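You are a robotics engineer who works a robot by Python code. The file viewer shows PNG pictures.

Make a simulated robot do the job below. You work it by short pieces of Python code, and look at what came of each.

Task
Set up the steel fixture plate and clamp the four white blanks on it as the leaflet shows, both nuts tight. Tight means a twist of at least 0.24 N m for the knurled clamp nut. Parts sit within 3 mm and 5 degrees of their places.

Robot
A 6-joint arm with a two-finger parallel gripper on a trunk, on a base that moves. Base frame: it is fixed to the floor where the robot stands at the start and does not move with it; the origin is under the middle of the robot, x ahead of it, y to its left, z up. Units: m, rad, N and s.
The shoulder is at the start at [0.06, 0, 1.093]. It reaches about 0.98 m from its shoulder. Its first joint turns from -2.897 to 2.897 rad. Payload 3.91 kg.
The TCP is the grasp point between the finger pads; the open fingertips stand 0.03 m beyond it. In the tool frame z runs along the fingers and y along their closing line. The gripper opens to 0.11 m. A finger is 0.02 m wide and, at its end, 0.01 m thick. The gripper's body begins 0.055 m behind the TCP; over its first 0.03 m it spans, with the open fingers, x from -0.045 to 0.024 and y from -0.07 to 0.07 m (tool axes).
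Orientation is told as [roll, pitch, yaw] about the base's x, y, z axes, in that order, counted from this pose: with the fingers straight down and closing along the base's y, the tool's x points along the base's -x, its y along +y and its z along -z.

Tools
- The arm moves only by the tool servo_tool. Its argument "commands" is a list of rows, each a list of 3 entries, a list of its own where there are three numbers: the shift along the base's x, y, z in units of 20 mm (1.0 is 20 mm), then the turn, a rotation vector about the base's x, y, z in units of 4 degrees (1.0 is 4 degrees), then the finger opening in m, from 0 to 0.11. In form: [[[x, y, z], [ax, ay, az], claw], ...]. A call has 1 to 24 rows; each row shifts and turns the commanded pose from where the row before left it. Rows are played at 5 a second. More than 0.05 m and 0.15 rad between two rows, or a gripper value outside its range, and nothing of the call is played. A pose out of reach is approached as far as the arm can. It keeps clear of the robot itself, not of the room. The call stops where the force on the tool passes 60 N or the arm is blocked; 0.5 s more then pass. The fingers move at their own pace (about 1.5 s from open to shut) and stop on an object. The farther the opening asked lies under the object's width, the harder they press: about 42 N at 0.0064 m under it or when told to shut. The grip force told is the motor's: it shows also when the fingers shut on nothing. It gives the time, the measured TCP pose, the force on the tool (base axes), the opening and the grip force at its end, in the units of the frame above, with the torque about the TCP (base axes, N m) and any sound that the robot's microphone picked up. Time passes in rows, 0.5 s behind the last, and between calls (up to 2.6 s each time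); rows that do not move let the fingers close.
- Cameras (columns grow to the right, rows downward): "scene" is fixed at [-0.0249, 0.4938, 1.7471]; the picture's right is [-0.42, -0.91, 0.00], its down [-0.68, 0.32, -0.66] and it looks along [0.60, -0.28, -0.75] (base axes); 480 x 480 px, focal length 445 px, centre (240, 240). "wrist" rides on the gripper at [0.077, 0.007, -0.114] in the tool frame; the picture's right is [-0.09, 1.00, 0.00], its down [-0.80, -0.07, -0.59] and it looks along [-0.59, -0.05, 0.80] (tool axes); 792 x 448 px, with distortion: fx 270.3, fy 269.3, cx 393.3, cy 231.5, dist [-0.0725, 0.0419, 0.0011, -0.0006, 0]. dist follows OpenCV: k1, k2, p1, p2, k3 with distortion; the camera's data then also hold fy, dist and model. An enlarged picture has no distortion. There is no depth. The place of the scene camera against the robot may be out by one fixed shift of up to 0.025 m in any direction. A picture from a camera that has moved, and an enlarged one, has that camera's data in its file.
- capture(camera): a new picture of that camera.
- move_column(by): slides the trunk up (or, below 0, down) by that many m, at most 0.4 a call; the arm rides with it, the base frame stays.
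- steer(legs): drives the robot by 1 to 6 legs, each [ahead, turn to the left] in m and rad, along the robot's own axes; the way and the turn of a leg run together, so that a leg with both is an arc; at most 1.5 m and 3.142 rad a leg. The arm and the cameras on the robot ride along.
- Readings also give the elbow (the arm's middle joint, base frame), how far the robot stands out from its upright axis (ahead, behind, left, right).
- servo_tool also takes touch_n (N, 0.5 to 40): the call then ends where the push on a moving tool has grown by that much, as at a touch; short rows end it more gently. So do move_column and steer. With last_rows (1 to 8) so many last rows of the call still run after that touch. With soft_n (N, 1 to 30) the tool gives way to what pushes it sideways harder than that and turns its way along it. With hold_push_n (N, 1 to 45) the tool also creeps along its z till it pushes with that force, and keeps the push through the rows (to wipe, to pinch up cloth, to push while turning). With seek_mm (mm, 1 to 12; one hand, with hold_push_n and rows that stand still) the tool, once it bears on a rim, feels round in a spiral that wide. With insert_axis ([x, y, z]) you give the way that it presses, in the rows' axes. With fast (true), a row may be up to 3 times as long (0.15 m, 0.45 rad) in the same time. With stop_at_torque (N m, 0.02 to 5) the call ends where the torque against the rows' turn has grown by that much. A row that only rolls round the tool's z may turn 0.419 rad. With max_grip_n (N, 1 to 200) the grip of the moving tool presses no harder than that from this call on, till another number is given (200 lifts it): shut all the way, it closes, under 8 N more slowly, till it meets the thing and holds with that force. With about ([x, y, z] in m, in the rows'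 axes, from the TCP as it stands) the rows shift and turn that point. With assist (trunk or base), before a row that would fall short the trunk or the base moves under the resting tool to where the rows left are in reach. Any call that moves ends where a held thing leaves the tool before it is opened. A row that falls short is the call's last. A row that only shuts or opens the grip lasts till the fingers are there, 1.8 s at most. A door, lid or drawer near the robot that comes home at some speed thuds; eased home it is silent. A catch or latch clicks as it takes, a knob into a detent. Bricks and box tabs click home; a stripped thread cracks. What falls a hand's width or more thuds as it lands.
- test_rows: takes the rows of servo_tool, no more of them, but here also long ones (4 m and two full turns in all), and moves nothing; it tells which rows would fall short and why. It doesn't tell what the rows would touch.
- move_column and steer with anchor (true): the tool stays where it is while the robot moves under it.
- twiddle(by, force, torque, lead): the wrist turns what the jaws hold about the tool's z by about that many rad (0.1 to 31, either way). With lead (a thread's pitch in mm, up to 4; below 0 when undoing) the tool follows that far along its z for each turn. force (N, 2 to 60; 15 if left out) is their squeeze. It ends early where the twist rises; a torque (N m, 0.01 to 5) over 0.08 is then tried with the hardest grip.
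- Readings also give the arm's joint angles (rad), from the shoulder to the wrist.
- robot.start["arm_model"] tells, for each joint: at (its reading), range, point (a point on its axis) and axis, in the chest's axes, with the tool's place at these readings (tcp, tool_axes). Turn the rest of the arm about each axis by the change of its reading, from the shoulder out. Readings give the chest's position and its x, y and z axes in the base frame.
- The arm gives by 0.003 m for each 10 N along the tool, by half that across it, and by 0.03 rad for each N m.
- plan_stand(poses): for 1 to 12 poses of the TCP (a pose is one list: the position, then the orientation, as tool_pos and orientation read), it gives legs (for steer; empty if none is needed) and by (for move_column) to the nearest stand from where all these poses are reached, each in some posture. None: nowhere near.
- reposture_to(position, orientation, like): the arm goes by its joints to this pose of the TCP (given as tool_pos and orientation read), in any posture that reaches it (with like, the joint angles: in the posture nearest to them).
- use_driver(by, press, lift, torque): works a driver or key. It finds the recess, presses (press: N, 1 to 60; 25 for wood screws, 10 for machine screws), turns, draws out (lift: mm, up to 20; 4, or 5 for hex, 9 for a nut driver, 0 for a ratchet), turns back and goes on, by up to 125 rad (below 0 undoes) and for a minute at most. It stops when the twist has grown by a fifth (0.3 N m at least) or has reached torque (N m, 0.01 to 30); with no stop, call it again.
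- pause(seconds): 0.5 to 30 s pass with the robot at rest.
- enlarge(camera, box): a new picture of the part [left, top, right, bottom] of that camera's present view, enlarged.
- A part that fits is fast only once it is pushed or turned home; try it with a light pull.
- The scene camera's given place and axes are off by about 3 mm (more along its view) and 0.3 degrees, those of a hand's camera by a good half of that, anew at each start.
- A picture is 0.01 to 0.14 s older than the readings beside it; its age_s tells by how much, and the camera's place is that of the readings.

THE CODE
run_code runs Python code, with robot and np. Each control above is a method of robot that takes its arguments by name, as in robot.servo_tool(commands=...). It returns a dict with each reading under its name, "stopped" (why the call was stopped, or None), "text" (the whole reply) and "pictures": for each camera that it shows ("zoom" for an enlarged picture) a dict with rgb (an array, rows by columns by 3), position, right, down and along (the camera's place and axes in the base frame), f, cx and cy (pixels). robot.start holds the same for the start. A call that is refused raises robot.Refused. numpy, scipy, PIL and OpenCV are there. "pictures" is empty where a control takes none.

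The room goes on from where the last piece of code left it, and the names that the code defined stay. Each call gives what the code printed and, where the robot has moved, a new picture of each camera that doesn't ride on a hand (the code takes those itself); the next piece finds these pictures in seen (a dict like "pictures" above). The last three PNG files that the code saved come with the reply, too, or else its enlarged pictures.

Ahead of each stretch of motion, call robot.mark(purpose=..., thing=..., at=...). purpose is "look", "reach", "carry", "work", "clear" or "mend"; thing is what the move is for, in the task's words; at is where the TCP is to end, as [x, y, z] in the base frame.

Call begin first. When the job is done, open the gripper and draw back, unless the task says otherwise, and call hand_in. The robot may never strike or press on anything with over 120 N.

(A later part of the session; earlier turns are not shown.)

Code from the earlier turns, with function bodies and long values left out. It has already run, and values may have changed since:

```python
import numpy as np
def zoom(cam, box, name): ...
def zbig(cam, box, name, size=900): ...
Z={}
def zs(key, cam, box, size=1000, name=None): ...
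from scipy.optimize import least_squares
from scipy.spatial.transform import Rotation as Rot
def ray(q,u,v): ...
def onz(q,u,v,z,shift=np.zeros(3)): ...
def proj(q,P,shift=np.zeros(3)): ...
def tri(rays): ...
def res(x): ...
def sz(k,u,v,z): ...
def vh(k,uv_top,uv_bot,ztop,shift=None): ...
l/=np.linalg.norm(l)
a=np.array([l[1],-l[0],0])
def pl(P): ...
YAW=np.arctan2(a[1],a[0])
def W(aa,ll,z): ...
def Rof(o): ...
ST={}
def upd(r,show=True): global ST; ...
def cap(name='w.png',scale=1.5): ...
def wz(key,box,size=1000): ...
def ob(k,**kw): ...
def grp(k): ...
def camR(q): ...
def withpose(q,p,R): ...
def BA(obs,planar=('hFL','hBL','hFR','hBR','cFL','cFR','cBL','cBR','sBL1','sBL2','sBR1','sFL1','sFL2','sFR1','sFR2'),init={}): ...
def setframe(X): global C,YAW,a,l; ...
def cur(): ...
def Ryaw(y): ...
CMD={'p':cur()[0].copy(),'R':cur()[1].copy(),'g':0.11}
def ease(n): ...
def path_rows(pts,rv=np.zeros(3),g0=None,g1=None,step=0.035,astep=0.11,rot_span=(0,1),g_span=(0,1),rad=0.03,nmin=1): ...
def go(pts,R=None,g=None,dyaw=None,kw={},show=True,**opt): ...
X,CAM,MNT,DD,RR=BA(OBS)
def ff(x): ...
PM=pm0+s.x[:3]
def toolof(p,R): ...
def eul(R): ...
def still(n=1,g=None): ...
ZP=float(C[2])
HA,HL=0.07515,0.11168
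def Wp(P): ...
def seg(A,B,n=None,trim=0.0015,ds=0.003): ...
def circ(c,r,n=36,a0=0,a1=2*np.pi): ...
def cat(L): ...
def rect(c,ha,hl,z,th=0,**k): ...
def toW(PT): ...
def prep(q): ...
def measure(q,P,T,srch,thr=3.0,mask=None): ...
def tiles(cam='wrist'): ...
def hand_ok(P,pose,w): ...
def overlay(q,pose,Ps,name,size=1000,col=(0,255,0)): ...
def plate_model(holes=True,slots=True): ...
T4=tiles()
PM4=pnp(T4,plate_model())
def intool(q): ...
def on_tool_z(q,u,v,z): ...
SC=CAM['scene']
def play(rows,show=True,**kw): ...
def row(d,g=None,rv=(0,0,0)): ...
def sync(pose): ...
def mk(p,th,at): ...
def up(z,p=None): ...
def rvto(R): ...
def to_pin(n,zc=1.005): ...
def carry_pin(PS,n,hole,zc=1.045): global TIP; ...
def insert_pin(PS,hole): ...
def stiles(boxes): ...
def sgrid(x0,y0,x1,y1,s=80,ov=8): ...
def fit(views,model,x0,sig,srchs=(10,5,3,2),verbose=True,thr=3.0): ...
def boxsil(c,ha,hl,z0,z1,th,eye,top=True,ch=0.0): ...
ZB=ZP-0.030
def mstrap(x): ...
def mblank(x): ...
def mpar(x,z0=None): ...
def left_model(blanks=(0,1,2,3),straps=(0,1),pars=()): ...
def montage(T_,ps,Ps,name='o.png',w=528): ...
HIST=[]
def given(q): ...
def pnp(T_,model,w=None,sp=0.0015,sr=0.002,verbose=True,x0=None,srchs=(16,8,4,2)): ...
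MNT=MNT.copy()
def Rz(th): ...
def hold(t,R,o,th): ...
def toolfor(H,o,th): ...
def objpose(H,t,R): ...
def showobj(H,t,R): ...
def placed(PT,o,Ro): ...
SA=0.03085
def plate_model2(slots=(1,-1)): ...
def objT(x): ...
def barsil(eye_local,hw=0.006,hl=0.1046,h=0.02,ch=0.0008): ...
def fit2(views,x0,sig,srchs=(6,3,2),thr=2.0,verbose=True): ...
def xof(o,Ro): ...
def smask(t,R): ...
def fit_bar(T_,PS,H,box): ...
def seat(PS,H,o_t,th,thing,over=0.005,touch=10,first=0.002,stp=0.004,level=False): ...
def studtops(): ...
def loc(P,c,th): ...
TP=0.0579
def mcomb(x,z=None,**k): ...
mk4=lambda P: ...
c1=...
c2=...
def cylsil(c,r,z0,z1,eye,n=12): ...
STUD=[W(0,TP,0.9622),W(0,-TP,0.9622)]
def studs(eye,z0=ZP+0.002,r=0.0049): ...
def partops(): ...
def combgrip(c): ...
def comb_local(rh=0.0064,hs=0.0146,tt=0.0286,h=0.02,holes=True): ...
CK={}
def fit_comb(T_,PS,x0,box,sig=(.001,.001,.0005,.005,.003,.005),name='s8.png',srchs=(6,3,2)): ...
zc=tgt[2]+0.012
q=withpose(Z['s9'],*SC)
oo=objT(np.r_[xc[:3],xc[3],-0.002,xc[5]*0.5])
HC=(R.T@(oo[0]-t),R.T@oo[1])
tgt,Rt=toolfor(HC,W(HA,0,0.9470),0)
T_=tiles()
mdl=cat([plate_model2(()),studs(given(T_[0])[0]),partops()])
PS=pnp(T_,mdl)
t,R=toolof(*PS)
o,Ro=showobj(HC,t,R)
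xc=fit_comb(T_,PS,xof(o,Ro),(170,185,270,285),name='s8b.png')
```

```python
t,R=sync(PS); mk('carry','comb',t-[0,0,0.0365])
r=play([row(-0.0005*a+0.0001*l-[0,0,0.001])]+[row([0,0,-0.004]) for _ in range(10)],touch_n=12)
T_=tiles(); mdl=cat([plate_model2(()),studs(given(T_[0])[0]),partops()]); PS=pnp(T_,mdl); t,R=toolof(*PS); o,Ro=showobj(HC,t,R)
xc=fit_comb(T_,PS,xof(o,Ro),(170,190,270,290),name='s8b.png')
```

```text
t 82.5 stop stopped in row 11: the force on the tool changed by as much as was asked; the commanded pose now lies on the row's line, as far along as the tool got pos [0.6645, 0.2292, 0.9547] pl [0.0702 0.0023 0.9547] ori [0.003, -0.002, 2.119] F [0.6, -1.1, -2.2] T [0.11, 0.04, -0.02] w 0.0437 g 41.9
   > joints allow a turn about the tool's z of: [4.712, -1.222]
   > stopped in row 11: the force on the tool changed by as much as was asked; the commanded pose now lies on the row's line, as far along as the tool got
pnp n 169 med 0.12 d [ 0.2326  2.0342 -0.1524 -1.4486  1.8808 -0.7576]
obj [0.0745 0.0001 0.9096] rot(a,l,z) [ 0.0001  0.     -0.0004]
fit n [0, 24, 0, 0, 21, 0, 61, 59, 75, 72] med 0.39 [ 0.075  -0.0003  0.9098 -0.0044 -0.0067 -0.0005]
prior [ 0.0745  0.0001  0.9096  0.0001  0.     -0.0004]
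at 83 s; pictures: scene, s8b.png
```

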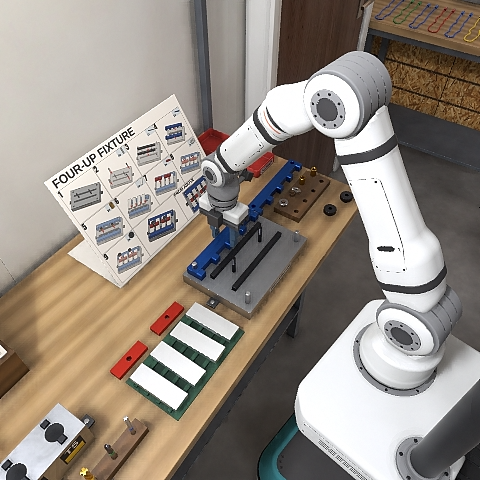

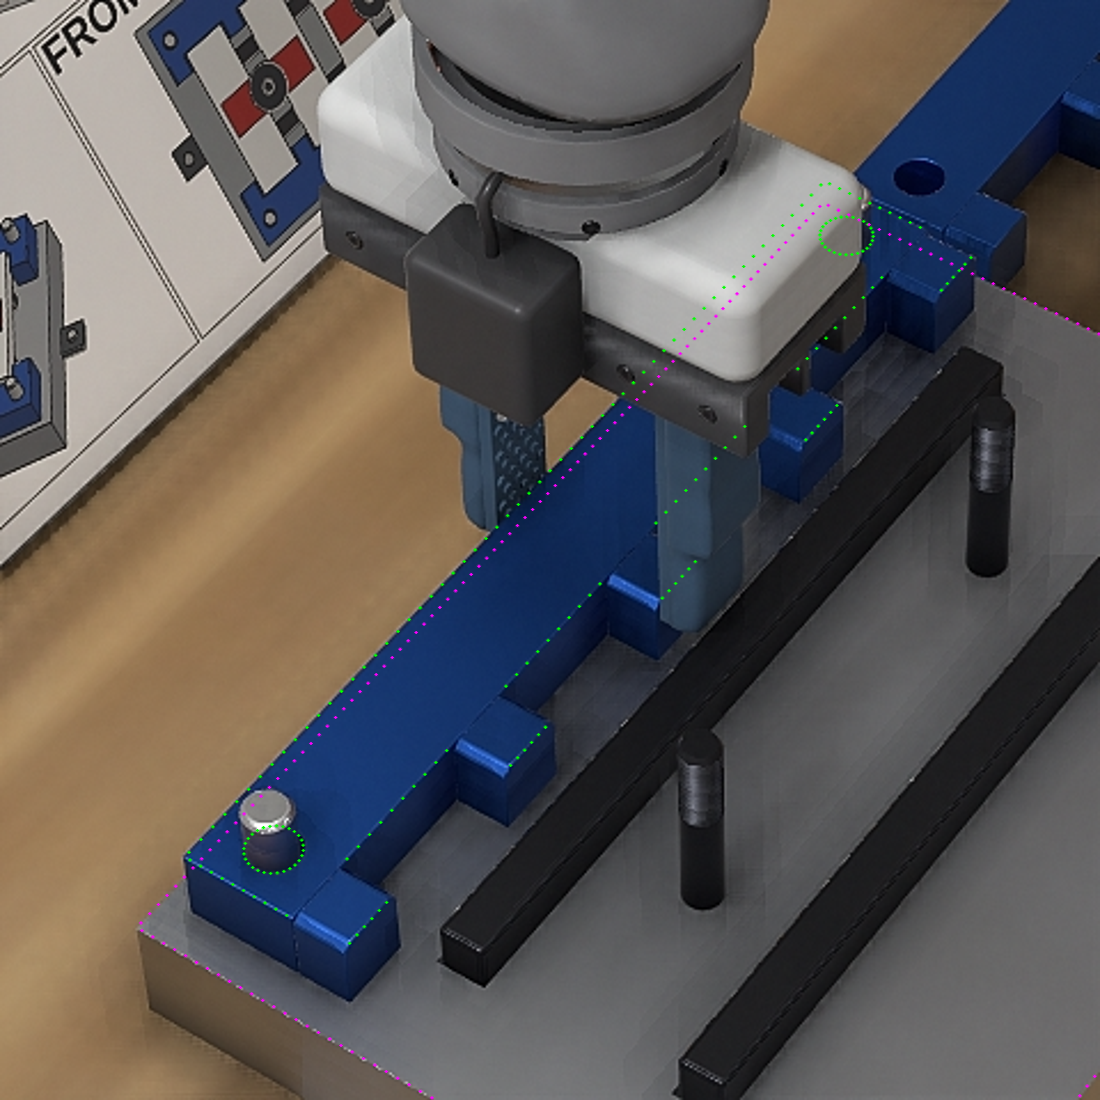

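```python
sync(PS)
mk('clear','comb',up(CMD['p'][2]+0.03))
play(still(1,0.053),show=False)
tgt=combgrip(c2); mk('reach','comb',tgt); Rt=Ryaw(YAW+np.pi/2+c2[2])
go([up(1.0),up(1.0,tgt),tgt+[0,0,0.010]],R=Rt,g=0.053,step=0.032,rad=0.03,rot_span=(0.2,0.8))
def holder_model(holes=True):
    return toW(cat([rect((0.0007,-0.2906),0.0399,0.0952,0.8970)]))
T_=tiles(); mdl=cat([mcomb(c2),holder_model()]); PS=pnp(T_,mdl); t,R=toolof(*PS); print(pl(t),eul(R)-[0,0,YAW+np.pi/2+c2[2]],'tgt in tool',R.T@(tgt-t))
montage(T_,PS,mdl[0]); T12=T_; PS12=PS; q=zs('s9','scene',[170,185,310,325]);
```

```text
t 86.2 stop None pos [0.8194, -0.0005, 0.9354] pl [ 0.0847 -0.2743  0.9354] ori [-0.001, -0.005, 2.136] F [0.5, -0.5, 0.5] T [0.01, 0.01, 0.0] w 0.0527 g 0.0
   > joints allow a turn about the tool's z of: [5.236, -0.698]
pnp n 98 med 0.11 d [ 0.5496 -0.0999 -1.781   0.8356  0.0313 -0.7939]
[ 0.0818 -0.2784  0.9325] [-0.0028 -0.0047  0.0004] tgt in tool [-0.0026 -0.0005  0.0085]
at 86 s; pictures: scene, o.png, s9.png
```

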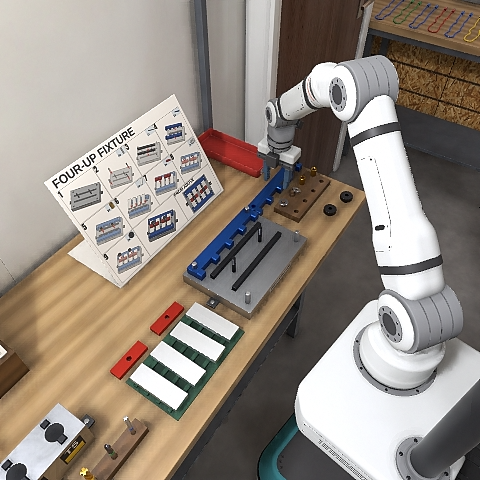

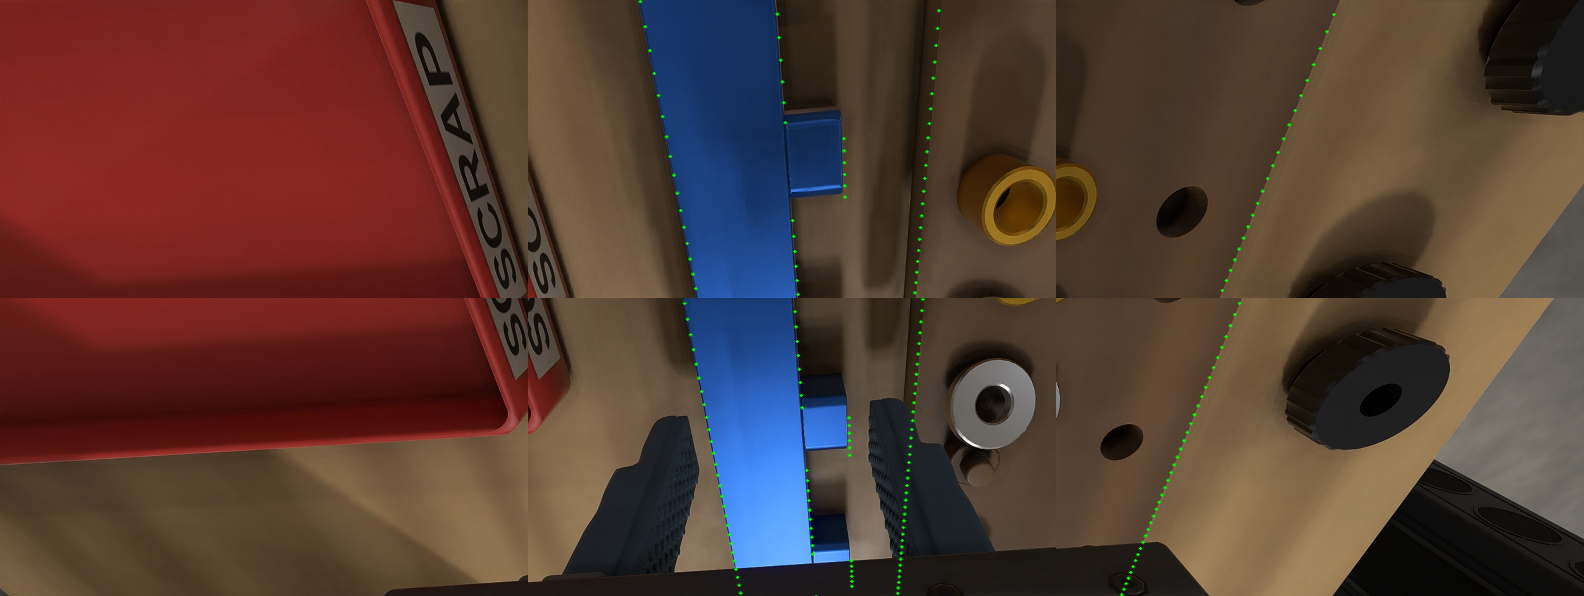

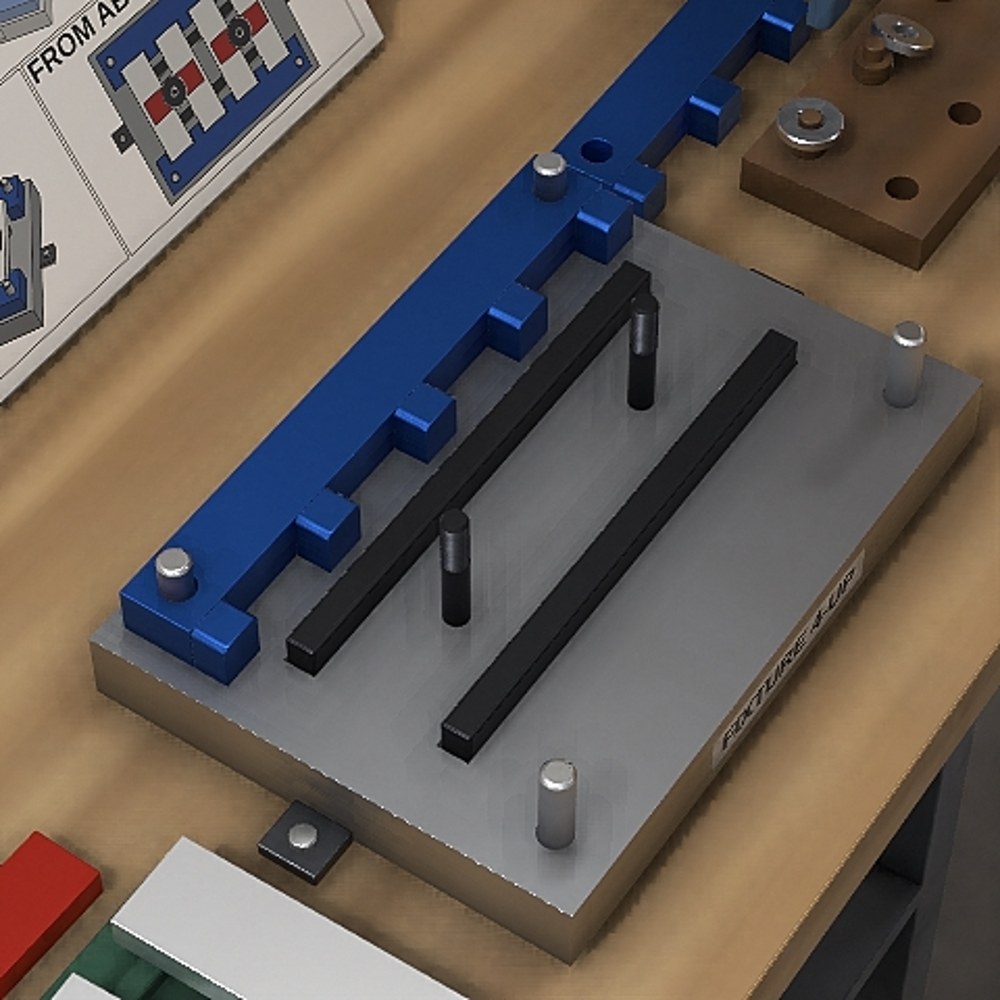

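```python
def comb_local(rh=0.0064,hs=0.0146,tt=0.0283,h=0.02,holes=True):
    L=[seg((hs,-0.124,h),(hs,0.124,h),60),seg((-hs,0.124,h),(hs,0.124,h),10),seg((-hs,-0.124,h),(hs,-0.124,h),10)]
    for k in range(-2,3):
        L.append(seg((-tt,k*TP-0.0075,h),(-tt,k*TP+0.0075,h),6,trim=0.001))
        for s in (1,-1): L.append(seg((-tt,k*TP+s*0.0091,h-0.0018),(-hs,k*TP+s*0.0091,h-0.0018),6,trim=0.002))
    for k in range(-2,2): L.append(seg((-hs,k*TP+0.0095,h),(-hs,(k+1)*TP-0.0095,h),10))
    if holes: L+=[circ((0,s*HL,h),rh,28) for s in (1,-1)]
    return cat(L)
ZH=0.8970
def holder_model():
    return cat([toW(rect((0.0007,-0.2906),0.0399,0.0952,ZH))]+[circ(up(ZH,X[n]),0.0064,20) for n in ('pin1','pin2','pin3','pin4')]+[circ(X[n],0.0051,20) for n in('n1','n2')])
mdl=cat([mcomb(c2),holder_model()]); PS=pnp(T_,mdl,x0=np.r_[0.003*l,0,0,0]); t,R=toolof(*PS); print(pl(t),eul(R)-[0,0,YAW+np.pi/2+c2[2]],'tgt in tool',R.T@(tgt-t))
montage(T_,PS,mdl[0]); PS12=PS
wz('w12a',[480,110,612,200]); wz('w12b',[470,50,602,140]);
```

```text
pnp n 107 med 0.19 d [-1.3739  2.3997 -1.667   1.6714 -1.7134 -0.3296]
[ 0.0816 -0.2752  0.9326] [-0.0047 -0.0045  0.0009] tgt in tool [ 0.0005 -0.0006  0.0086]
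at 86 s; pictures: o.png, w12a.png, w12b.png
```

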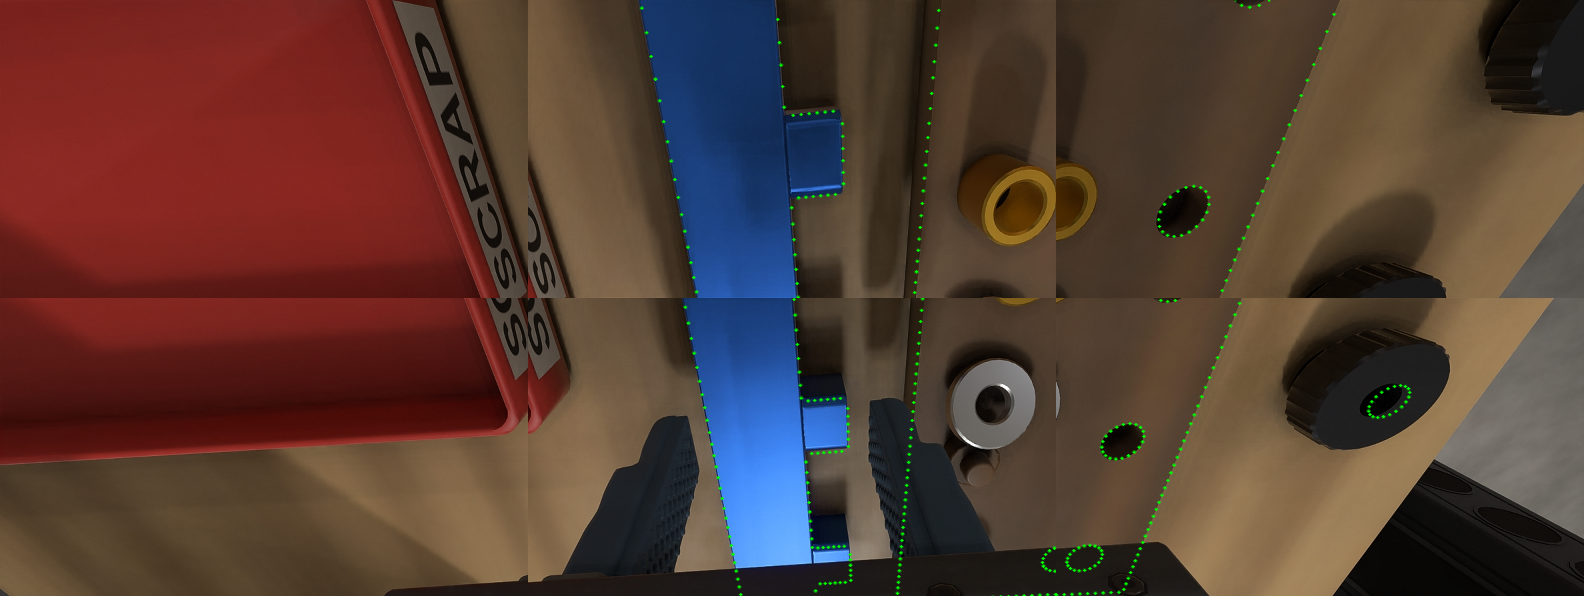

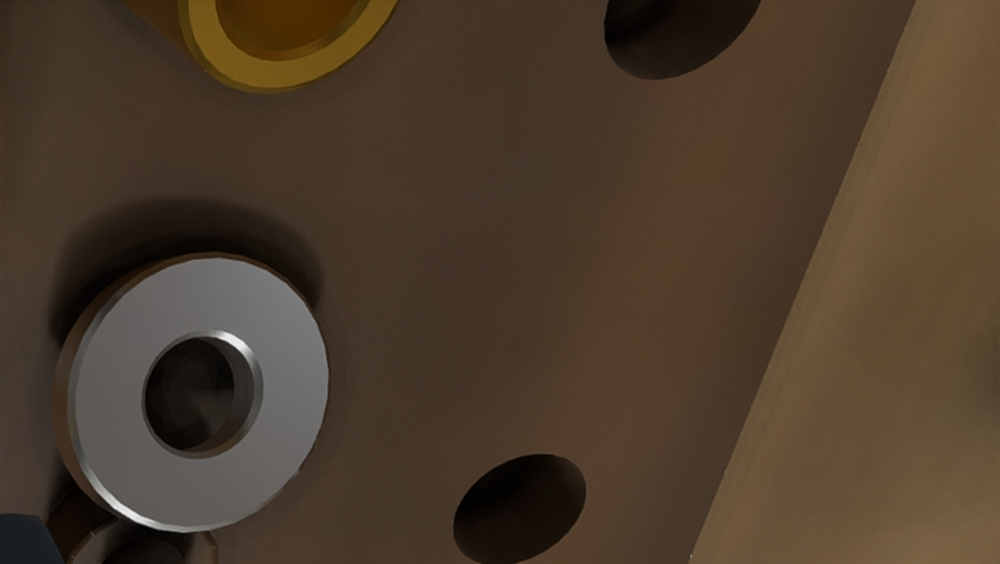

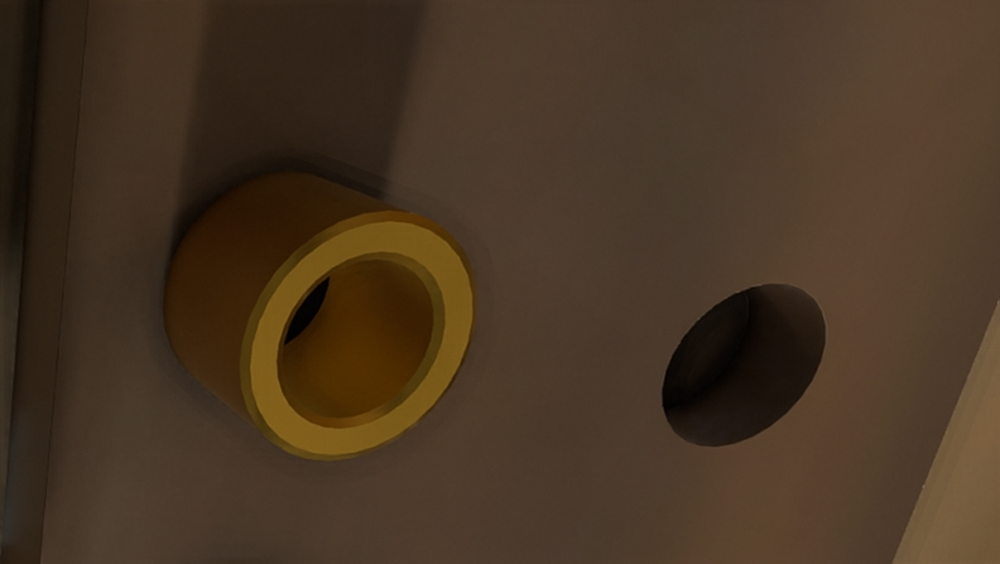

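```python
t,R=sync(PS); mk('reach','comb',tgt); d=tgt-t; d[2]-=0.0006
play([row(d*0.6,rv=rvto(Rt)*0.5),row(d*0.4),row([0,0,0]),row([0,0,0],0.0)])
T_=tiles(); mdl=cat([mcomb(c2),holder_model()]); PS=pnp(T_,mdl); t,R=sync(PS)
xc=fit_comb(T_,PS,[c2[0],c2[1],ZB,0,0,c2[2]],(235,145,315,225),sig=(.001,.001,.0001,.0005,.0005,.005))
oo=objT(xc); HC1=HC; HC=(R.T@(oo[0]-t),R.T@oo[1]); print(HC,HC1)
montage(T_,PS,[holder_model()[0],placed(comb_local(),*oo)[0]])
```

```text
t 88.0 stop None pos [0.8207, -0.0006, 0.9249] pl [ 0.0857 -0.2751  0.9249] ori [-0.004, -0.003, 2.133] F [-1.0, 0.5, 0.2] T [-0.08, -0.12, -0.08] w 0.0438 g 42.2
   > mean force: [0.17, -0.44, 0.19]
   > joints allow a turn about the tool's z of: [5.236, -0.698]
pnp n 122 med 0.19 d [-1.2547  3.2909 -1.8003  0.3243 -1.3837  0.8797]
fit n [0, 30, 0, 0, 17, 0, 114] med 0.36 [ 0.0892 -0.2756  0.8808 -0.0001 -0.      0.0213]
prior [ 0.0893 -0.2756  0.8808  0.      0.      0.0205]
(array([ 0.0013, -0.0066,  0.0423]), array([[ 0.0006, -1.    , -0.0019],
       [-1.    , -0.0006, -0.0052],
       [ 0.0052,  0.0019, -1.    ]])) (array([-0.0002, -0.0067,  0.0437]), array([[ 0.0019, -1.    , -0.0028],
       [-1.    , -0.0019,  0.0046],
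       [-0.0046,  0.0028, -1.    ]]))
at 88 s; pictures: scene, s8.png, o.png
```

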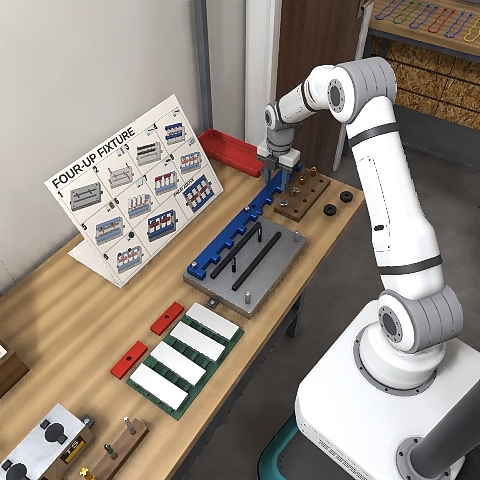

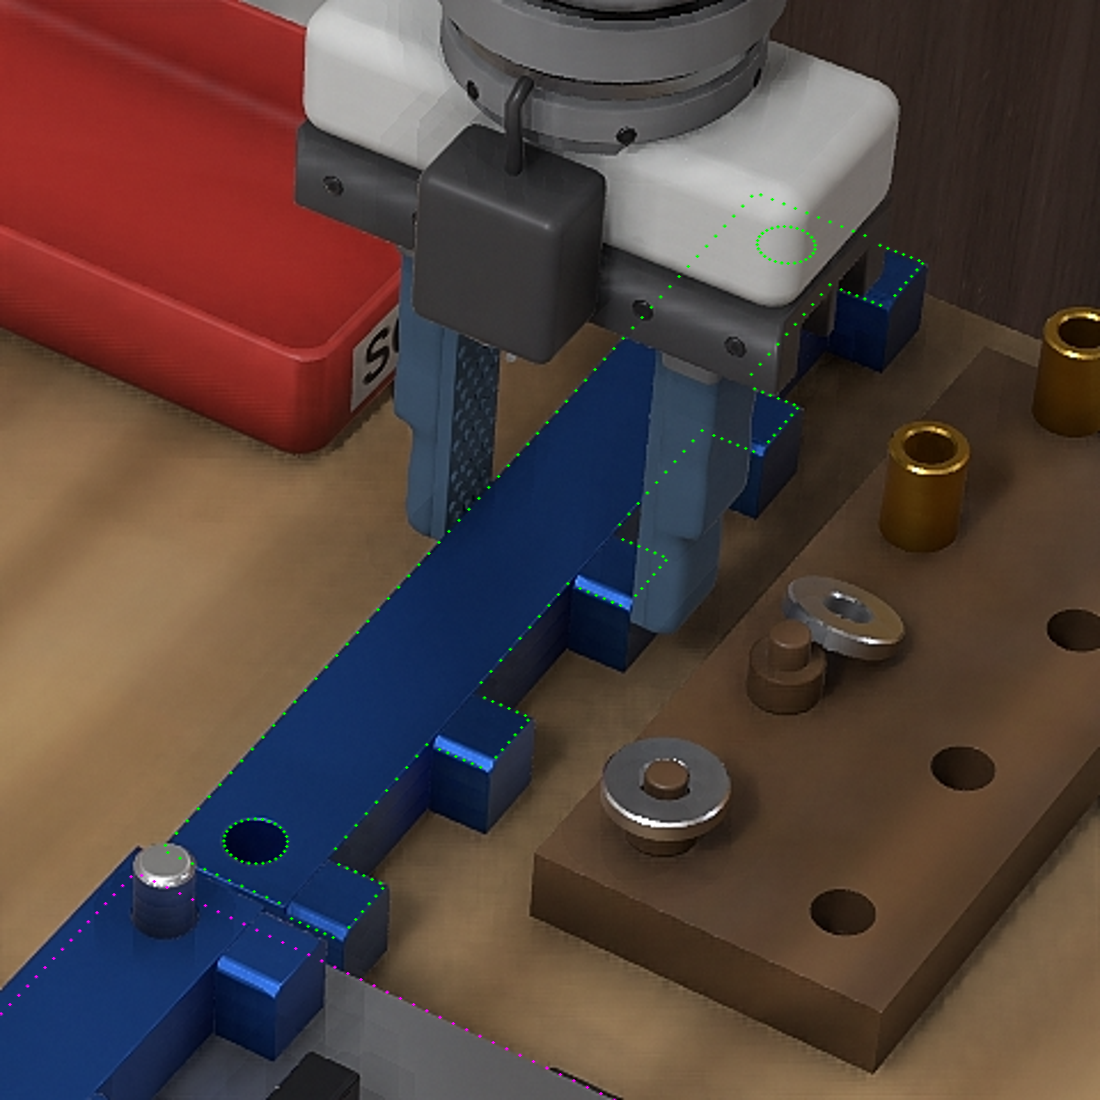

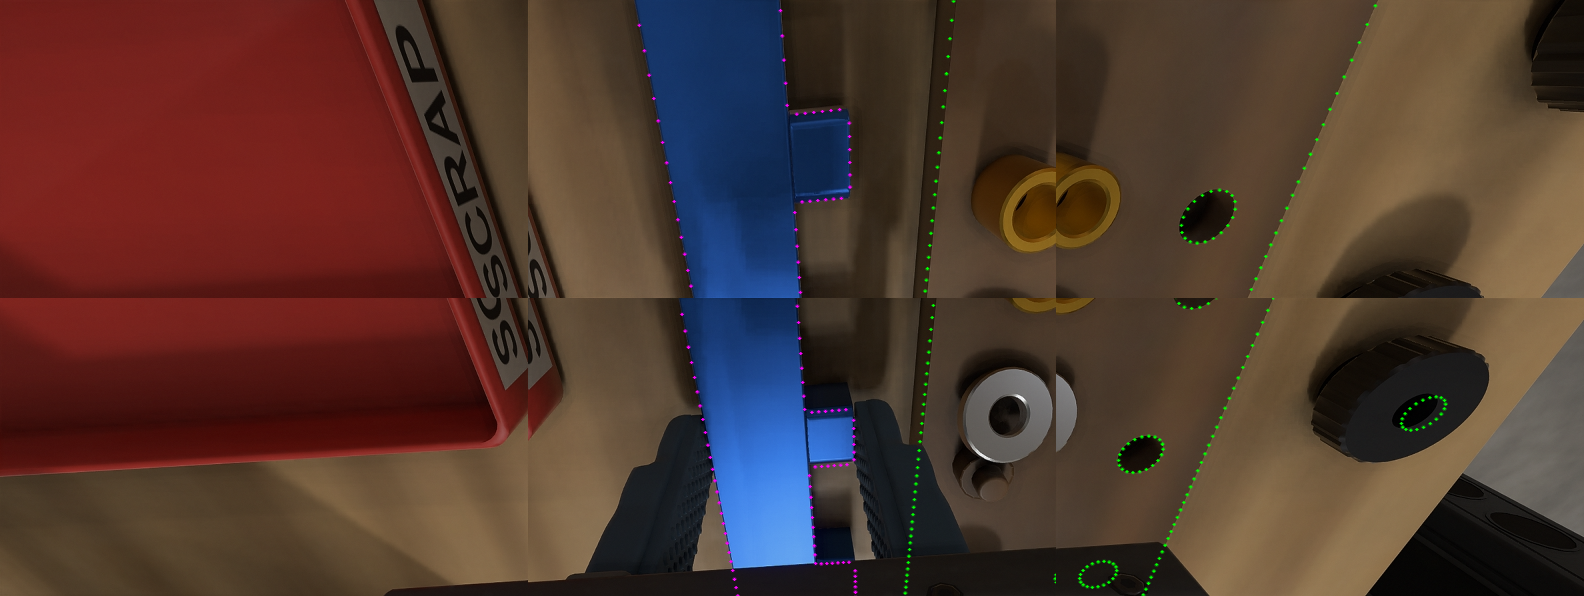

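```python
HC=(np.array([HC[0][0],HC[0][1],HC[0][2]]),HC1[1])
tgt,Rt=toolfor(HC,W(-HA,0,0.9535),np.pi); mk('carry','comb',tgt)
ang=(eul(Rt)[2]-eul(CMD['R'])[2]); ang=(ang%(2*np.pi))-2*np.pi; print(ang,eul(Rt))
rows=path_rows([CMD['p'],up(1.032),up(1.032,tgt),tgt],np.array([0,0,ang]),0,0,step=0.03,astep=1.0,rot_span=(0.17,0.92),rad=0.035,nmin=24)
print(len(rows),max(abs(r_[1][2]) for r_ in rows)*np.radians(4))
print(robot.test_rows(commands=rows)['text'])
r=play(rows,fast=True)
T_=tiles(); cb=mcomb([0.0751,0,0],z=ZP); mdl=cat([plate_model2(()),studs(given(T_[0])[0]),partops(),cb]); PS=pnp(T_,mdl); t,R=toolof(*PS); o,Ro=showobj(HC,t,R)
montage(T_,PS,[mdl[0],placed(comb_local(),o,Ro)[0]])
```

```text
-3.1615841951416677 [ 0.0046 -0.0028 -1.0277]
24 0.2253782986566925
every row is in reach
t 93.2 stop None pos [0.5497, 0.1557, 0.9986] pl [-0.066  -0.0015  0.9986] ori [0.001, -0.001, -1.026] F [0.3, -0.1, -4.9] T [0.01, -0.04, 0.0] w 0.0438 g 41.5
   > joints allow a turn about the tool's z of: [1.571, -4.363]
pnp n 213 med 0.24 d [-2.5052  0.9266  0.5852 -1.3142  0.2924 -1.1195]
obj [-0.0745 -0.0031  0.9568] rot(a,l,z) [ 0.0065 -0.0018  3.1404]
at 93 s; pictures: scene, o.png
```

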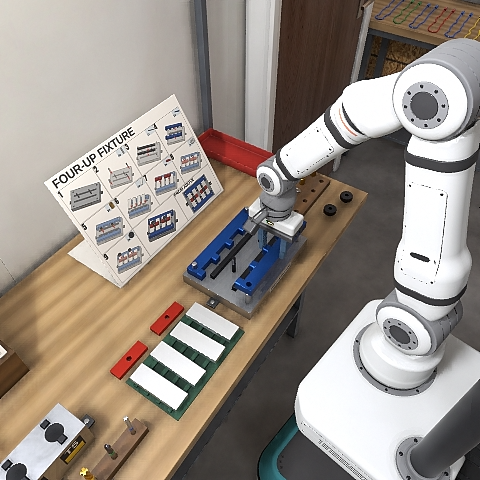

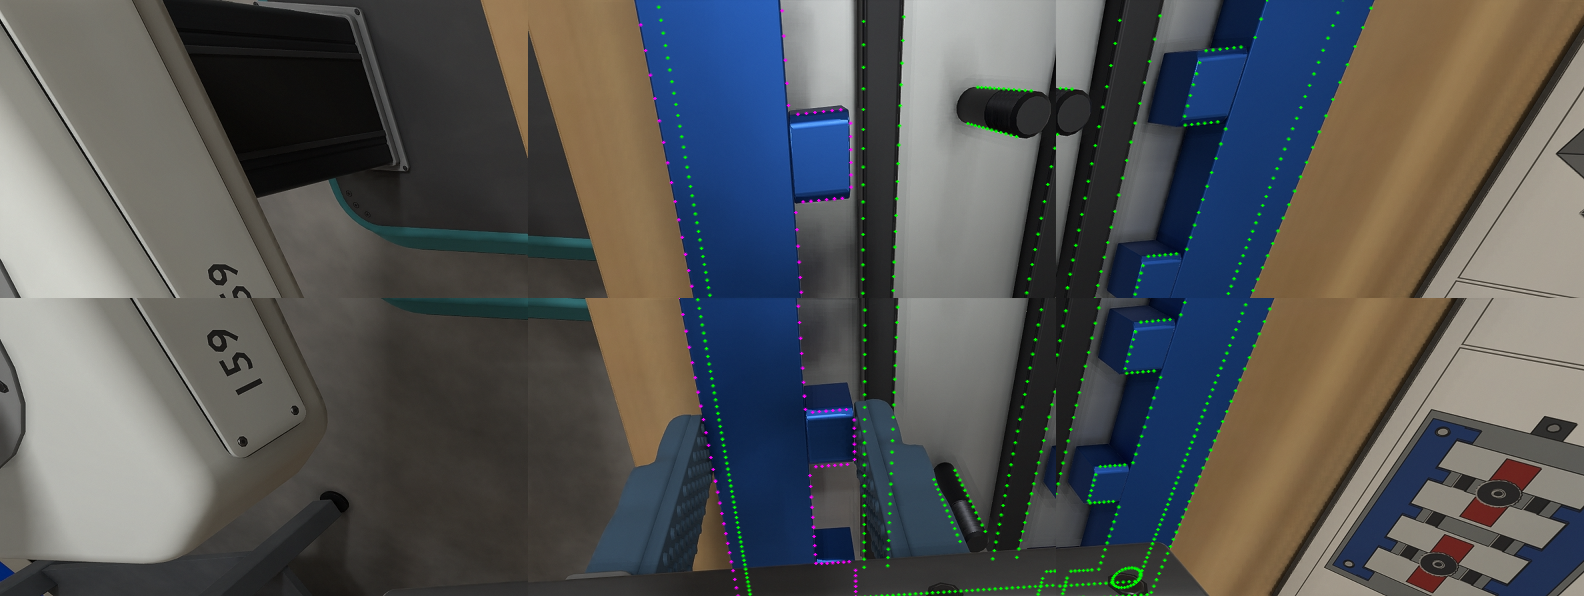

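```python
TH0=np.pi
def objT(x): return W(x[0],x[1],x[2]),Rz(YAW)@Rot.from_rotvec(x[3:6]).as_matrix()@Rz(TH0)
def xof(o,Ro): return np.r_[pl(o),Rot.from_matrix(Rz(YAW).T@Ro@Rz(TH0).T).as_rotvec()]
def showobj(H,t,R):
    o,Ro=objpose(H,t,R); print('obj',xof(o,Ro)); return o,Ro
xc=fit_comb(T_,PS,xof(o,Ro),(215,200,315,300),name='s8b.png')
```

```text
fit n [0, 34, 0, 0, 27, 0, 55, 54, 99, 102] med 0.28 [-0.075  -0.0033  0.9549 -0.0019  0.0012  0.0002]
prior [-0.0745 -0.0031  0.9568  0.0012  0.0042 -0.0012]
at 93 s; pictures: s8b.png
```

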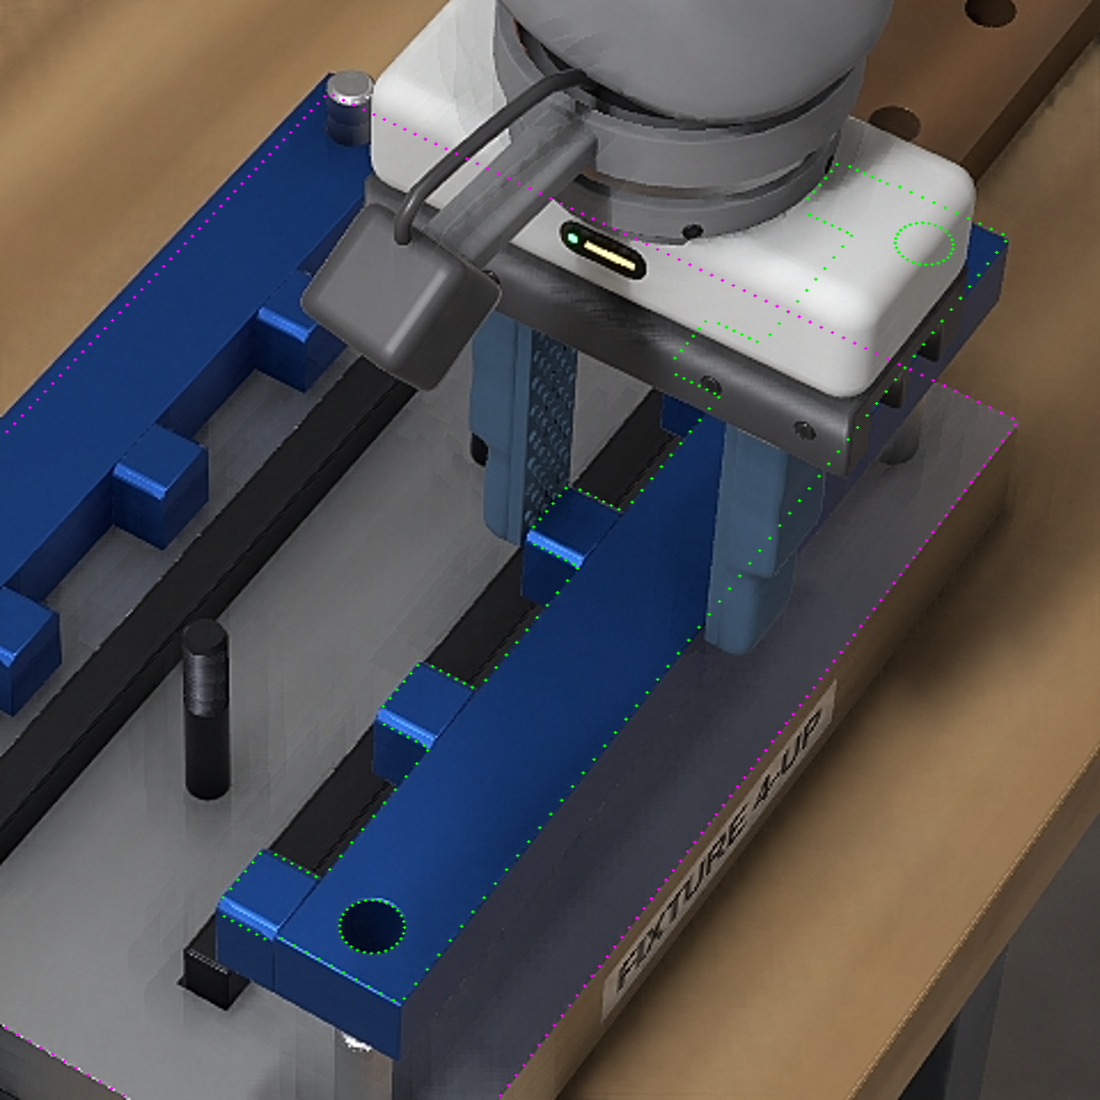

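```python
t,R=sync(PS); oo=objT(np.r_[xc[:2],0.9553,0,0.002,0]); HC=(R.T@(oo[0]-t),R.T@oo[1]); print(HC[0])
tgt=t+W(-HA,-0.0002,0.9475)-oo[0]; mk('carry','comb',tgt)
play([row((tgt-t)*0.6),row((tgt-t)*0.4)])
T_=tiles(); mdl=cat([plate_model2(()),studs(given(T_[0])[0]),partops(),cb]); PS=pnp(T_,mdl); t,R=toolof(*PS); o,Ro=showobj(HC,t,R)
xc=fit_comb(T_,PS,xof(o,Ro),(215,200,315,300),name='s8b.png')
```

```text
[ 0.0012 -0.0071  0.0437]
t 94.0 stop None pos [0.5489, 0.1588, 0.99] pl [-0.0651  0.0016  0.99  ] ori [0.001, -0.003, -1.024] F [0.4, 0.7, -4.8] T [-0.01, 0.01, 0.02] w 0.0438 g 42.1
   > joints allow a turn about the tool's z of: [1.571, -4.363]
pnp n 157 med 0.36 d [ 0.7106  0.6039 -3.9501  1.5814 -6.2833 -1.2892]
obj [-0.0714 -0.001   0.9416 -0.0014 -0.0046  0.0011]
fit n [0, 17, 0, 0, 19, 0, 27, 25, 70, 74] med 0.32 [-0.0715 -0.005   0.9402 -0.014  -0.006   0.005 ]
prior [-0.0714 -0.001   0.9416 -0.0014 -0.0046  0.0011]
at 94 s; pictures: scene, s8b.png
```

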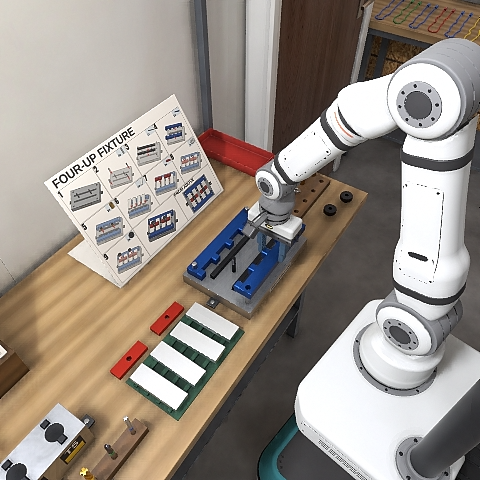

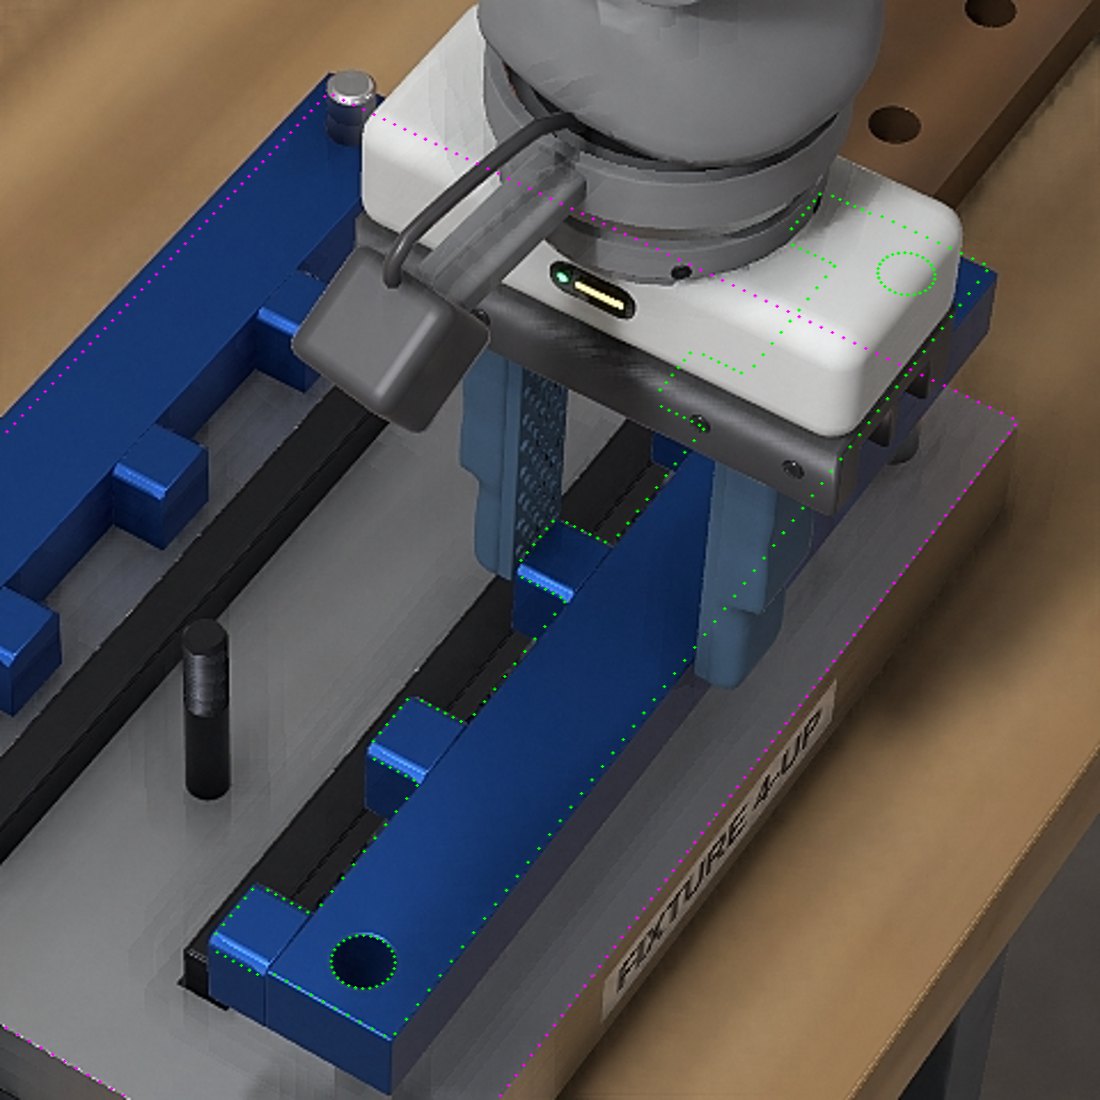

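```python
HIST.pop()
def pnp1(T_,model,x,p0,R0_,w,sp,sr,srchs):
    P,T=model
    pose=lambda x:(p0+x[:3],Rot.from_rotvec(x[3:]).as_matrix()@R0_)
    mask=hand_ok(P,pose(x),w)
    for srch in srchs:
        M=[measure(withpose(q,*pose(x)),P,T,srch,mask=mask) for q in T_]
        def f(x):
            ps=pose(x)
            return np.concatenate([((proj(withpose(q,*ps),P[i])-uv)*n).sum(1) for q,(i,uv,n) in zip(T_,M) if len(i)]+[np.zeros(0)])
        sc=max(srch/4,0.5)
        def ff(x):
            r=f(x)/sc; return np.r_[np.sign(r)*np.sqrt(np.log1p(r*r))*0.5,x[:3]/sp,x[3:]/sr]
        x=least_squares(ff,x,x_scale=1e-3).x
    r=f(x); score=np.exp(-0.5*(r/0.7)**2).sum()-0.5*((x[:3]/sp)**2).sum()-0.5*((x[3:]/sr)**2).sum()
    return score,x,r,pose(x)
def pnp(T_,model,w=None,sp=0.0015,sr=0.002,verbose=True,x0=None):
    p0,R0_=given(T_[0]); w=ST['gripper_width'] if w is None else w
    for q in T_: prep(q)
    xc_=np.r_[CMD['p']+CMD['R']@PM-p0,0,0,0]
    ini=[(np.zeros(6),(14,7,4,2)),(np.zeros(6),(7,4,2))]
    if np.linalg.norm(xc_)<0.006: ini+=[(xc_,(7,4,2)),(xc_,(12,6,3,2))]
    if x0 is not None: ini+=[(np.array(x0,float),(7,4,2))]
    for k in range(3):
        for s in (1,-1): ini.append((np.r_[np.eye(3)[k]*s*0.0015,0,0,0],(8,4,2)))
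    res=[pnp1(T_,model,x,p0,R0_,w,sp,sr,s) for x,s in ini]
    score,x,r,ps=max(res,key=lambda e:e[0])
    if verbose: print('pnp n',len(r),'med',np.median(np.abs(r)).round(2),'d',x*1000,'scores',np.round([e[0] for e in res]))
    HIST.append(dict(t=ST['t'],gp=np.array(T_[0]['position']),gR=camR(T_[0]),pose=ps,tp=np.array(ST['tool_pos']),tR=Rof(ST['orientation']),n=len(r)))
    return ps
# recalibrate the first guess from all fits so far
HH=list({h['t']:h for h in HIST}.values())+[dict(gp=np.array(T4[0]['position']),gR=camR(T4[0]),pose=PM4)]*6
A=np.vstack([np.c_[h['gR'],np.eye(3)] for h in HH]); b=np.concatenate([h['pose'][0]-h['gp'] for h in HH])
sol=np.linalg.lstsq(np.vstack([A,0.05*np.eye(6)]),np.r_[b,np.zeros(6)],rcond=None)[0]; print(sol*1000,(A@sol-b).reshape(-1,3).std(0)*1000)
MNT[:3]=sol[:3]; WOFF=sol[3:]
PS=pnp(T_,mdl); t,R=toolof(*PS); o,Ro=showobj(HC,t,R)
xc=fit_comb(T_,PS,xof(o,Ro),(215,200,315,300),name='s8b.png')
```

```text
[ 1.949   3.479  -1.1287 -0.6971 -2.2124 -2.6096] [0.6747 0.8306 0.726 ]
pnp n 194 med 0.24 d [ 0.2682 -0.2938  1.4949 -0.2615  0.4473 -0.0443] scores [132. 133. 131. 129. 137. 144. 116. 141. 128. 133.]
obj [-0.0749 -0.0004  0.947   0.0005  0.0021  0.0023]
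fit n [0, 32, 0, 0, 14, 0, 39, 40, 86, 82] med 0.32 [-0.075  -0.0003  0.9465 -0.0011 -0.0009  0.0004]
prior [-0.0749 -0.0004  0.947   0.0005  0.0021  0.0023]
at 94 s; pictures: s8b.png
```

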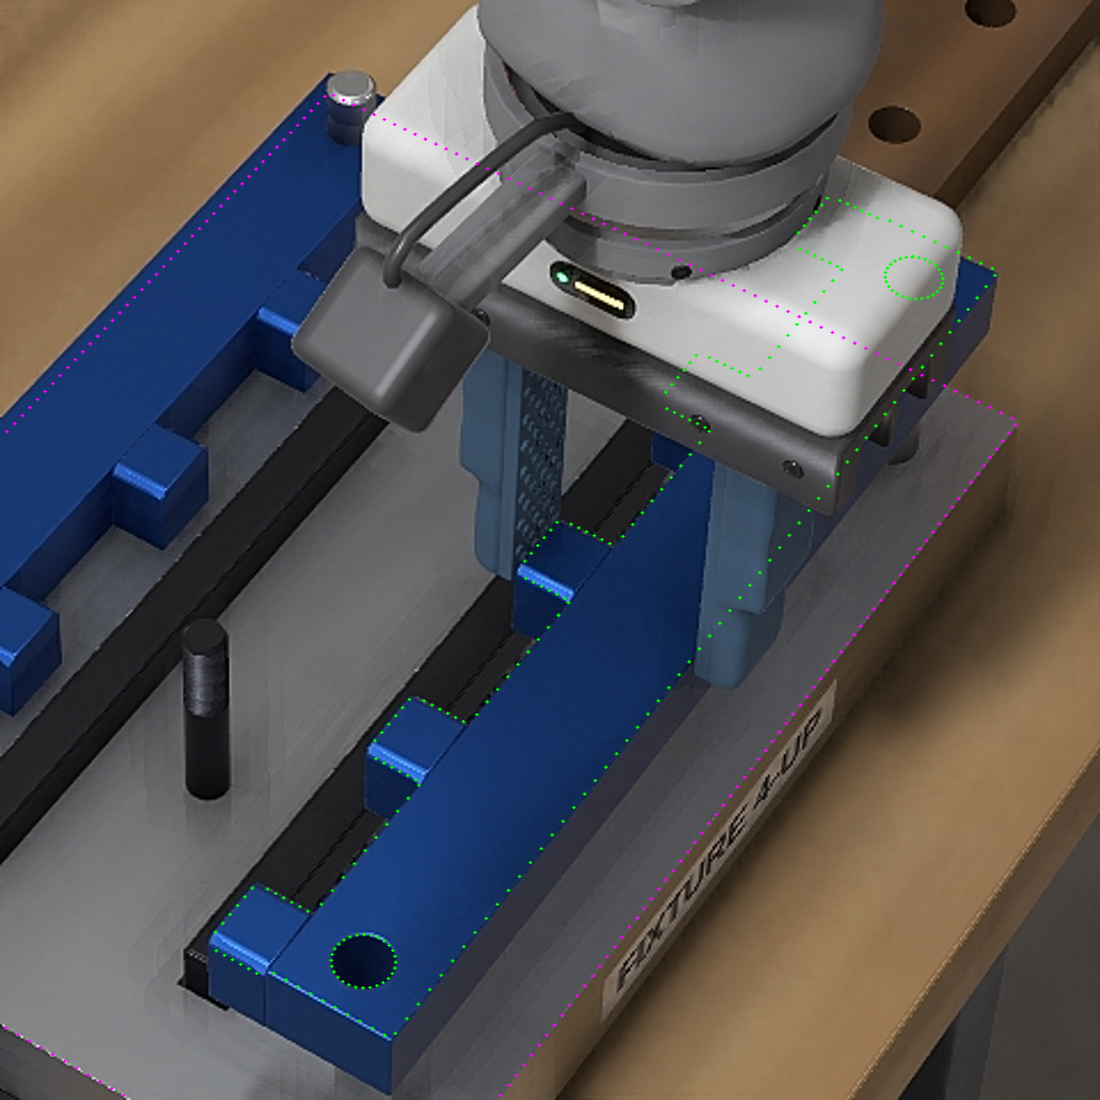

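```python
t,R=sync(PS); mk('carry','comb',t-[0,0,0.036])
r=play([row([0,0,-0.002])]+[row([0,0,-0.004]) for _ in range(10)],touch_n=12)
T_=tiles(); mdl=cat([plate_model2(()),studs(given(T_[0])[0]),partops(),cb]); PS=pnp(T_,mdl); t,R=toolof(*PS); o,Ro=showobj(HC,t,R)
xc=fit_comb(T_,PS,xof(o,Ro),(215,210,315,310),name='s8b.png')
zs('s13','scene',[280,150,340,210]);
```

```text
t 96.9 stop stopped in row 11: the force on the tool changed by as much as was asked; the commanded pose now lies on the row's line, as far along as the tool got pos [0.5475, 0.1576, 0.9544] pl [-0.0669  0.0012  0.9544] ori [-0.001, -0.001, -1.026] F [-0.8, 0.8, -1.9] T [0.22, 0.04, 0.07] w 0.0438 g 41.7
   > joints allow a turn about the tool's z of: [1.571, -4.363]
   > stopped in row 11: the force on the tool changed by as much as was asked; the commanded pose now lies on the row's line, as far along as the tool got
pnp n 177 med 0.13 d [ 0.5377 -0.0152  0.5608 -1.0081 -1.2174 -0.6347] scores [ 90. 147. 122. 121. 141.  61. 121. 100. 145. 135.]
obj [-0.075  -0.0004  0.9116  0.0007  0.0016  0.0007]
fit n [0, 23, 0, 0, 25, 0, 50, 51, 91, 90] med 0.52 [-0.075  -0.0006  0.9108 -0.0001 -0.0023  0.0018]
prior [-0.075  -0.0004  0.9116  0.0007  0.0016  0.0007]
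at 97 s; pictures: scene, s8b.png, s13.png
```

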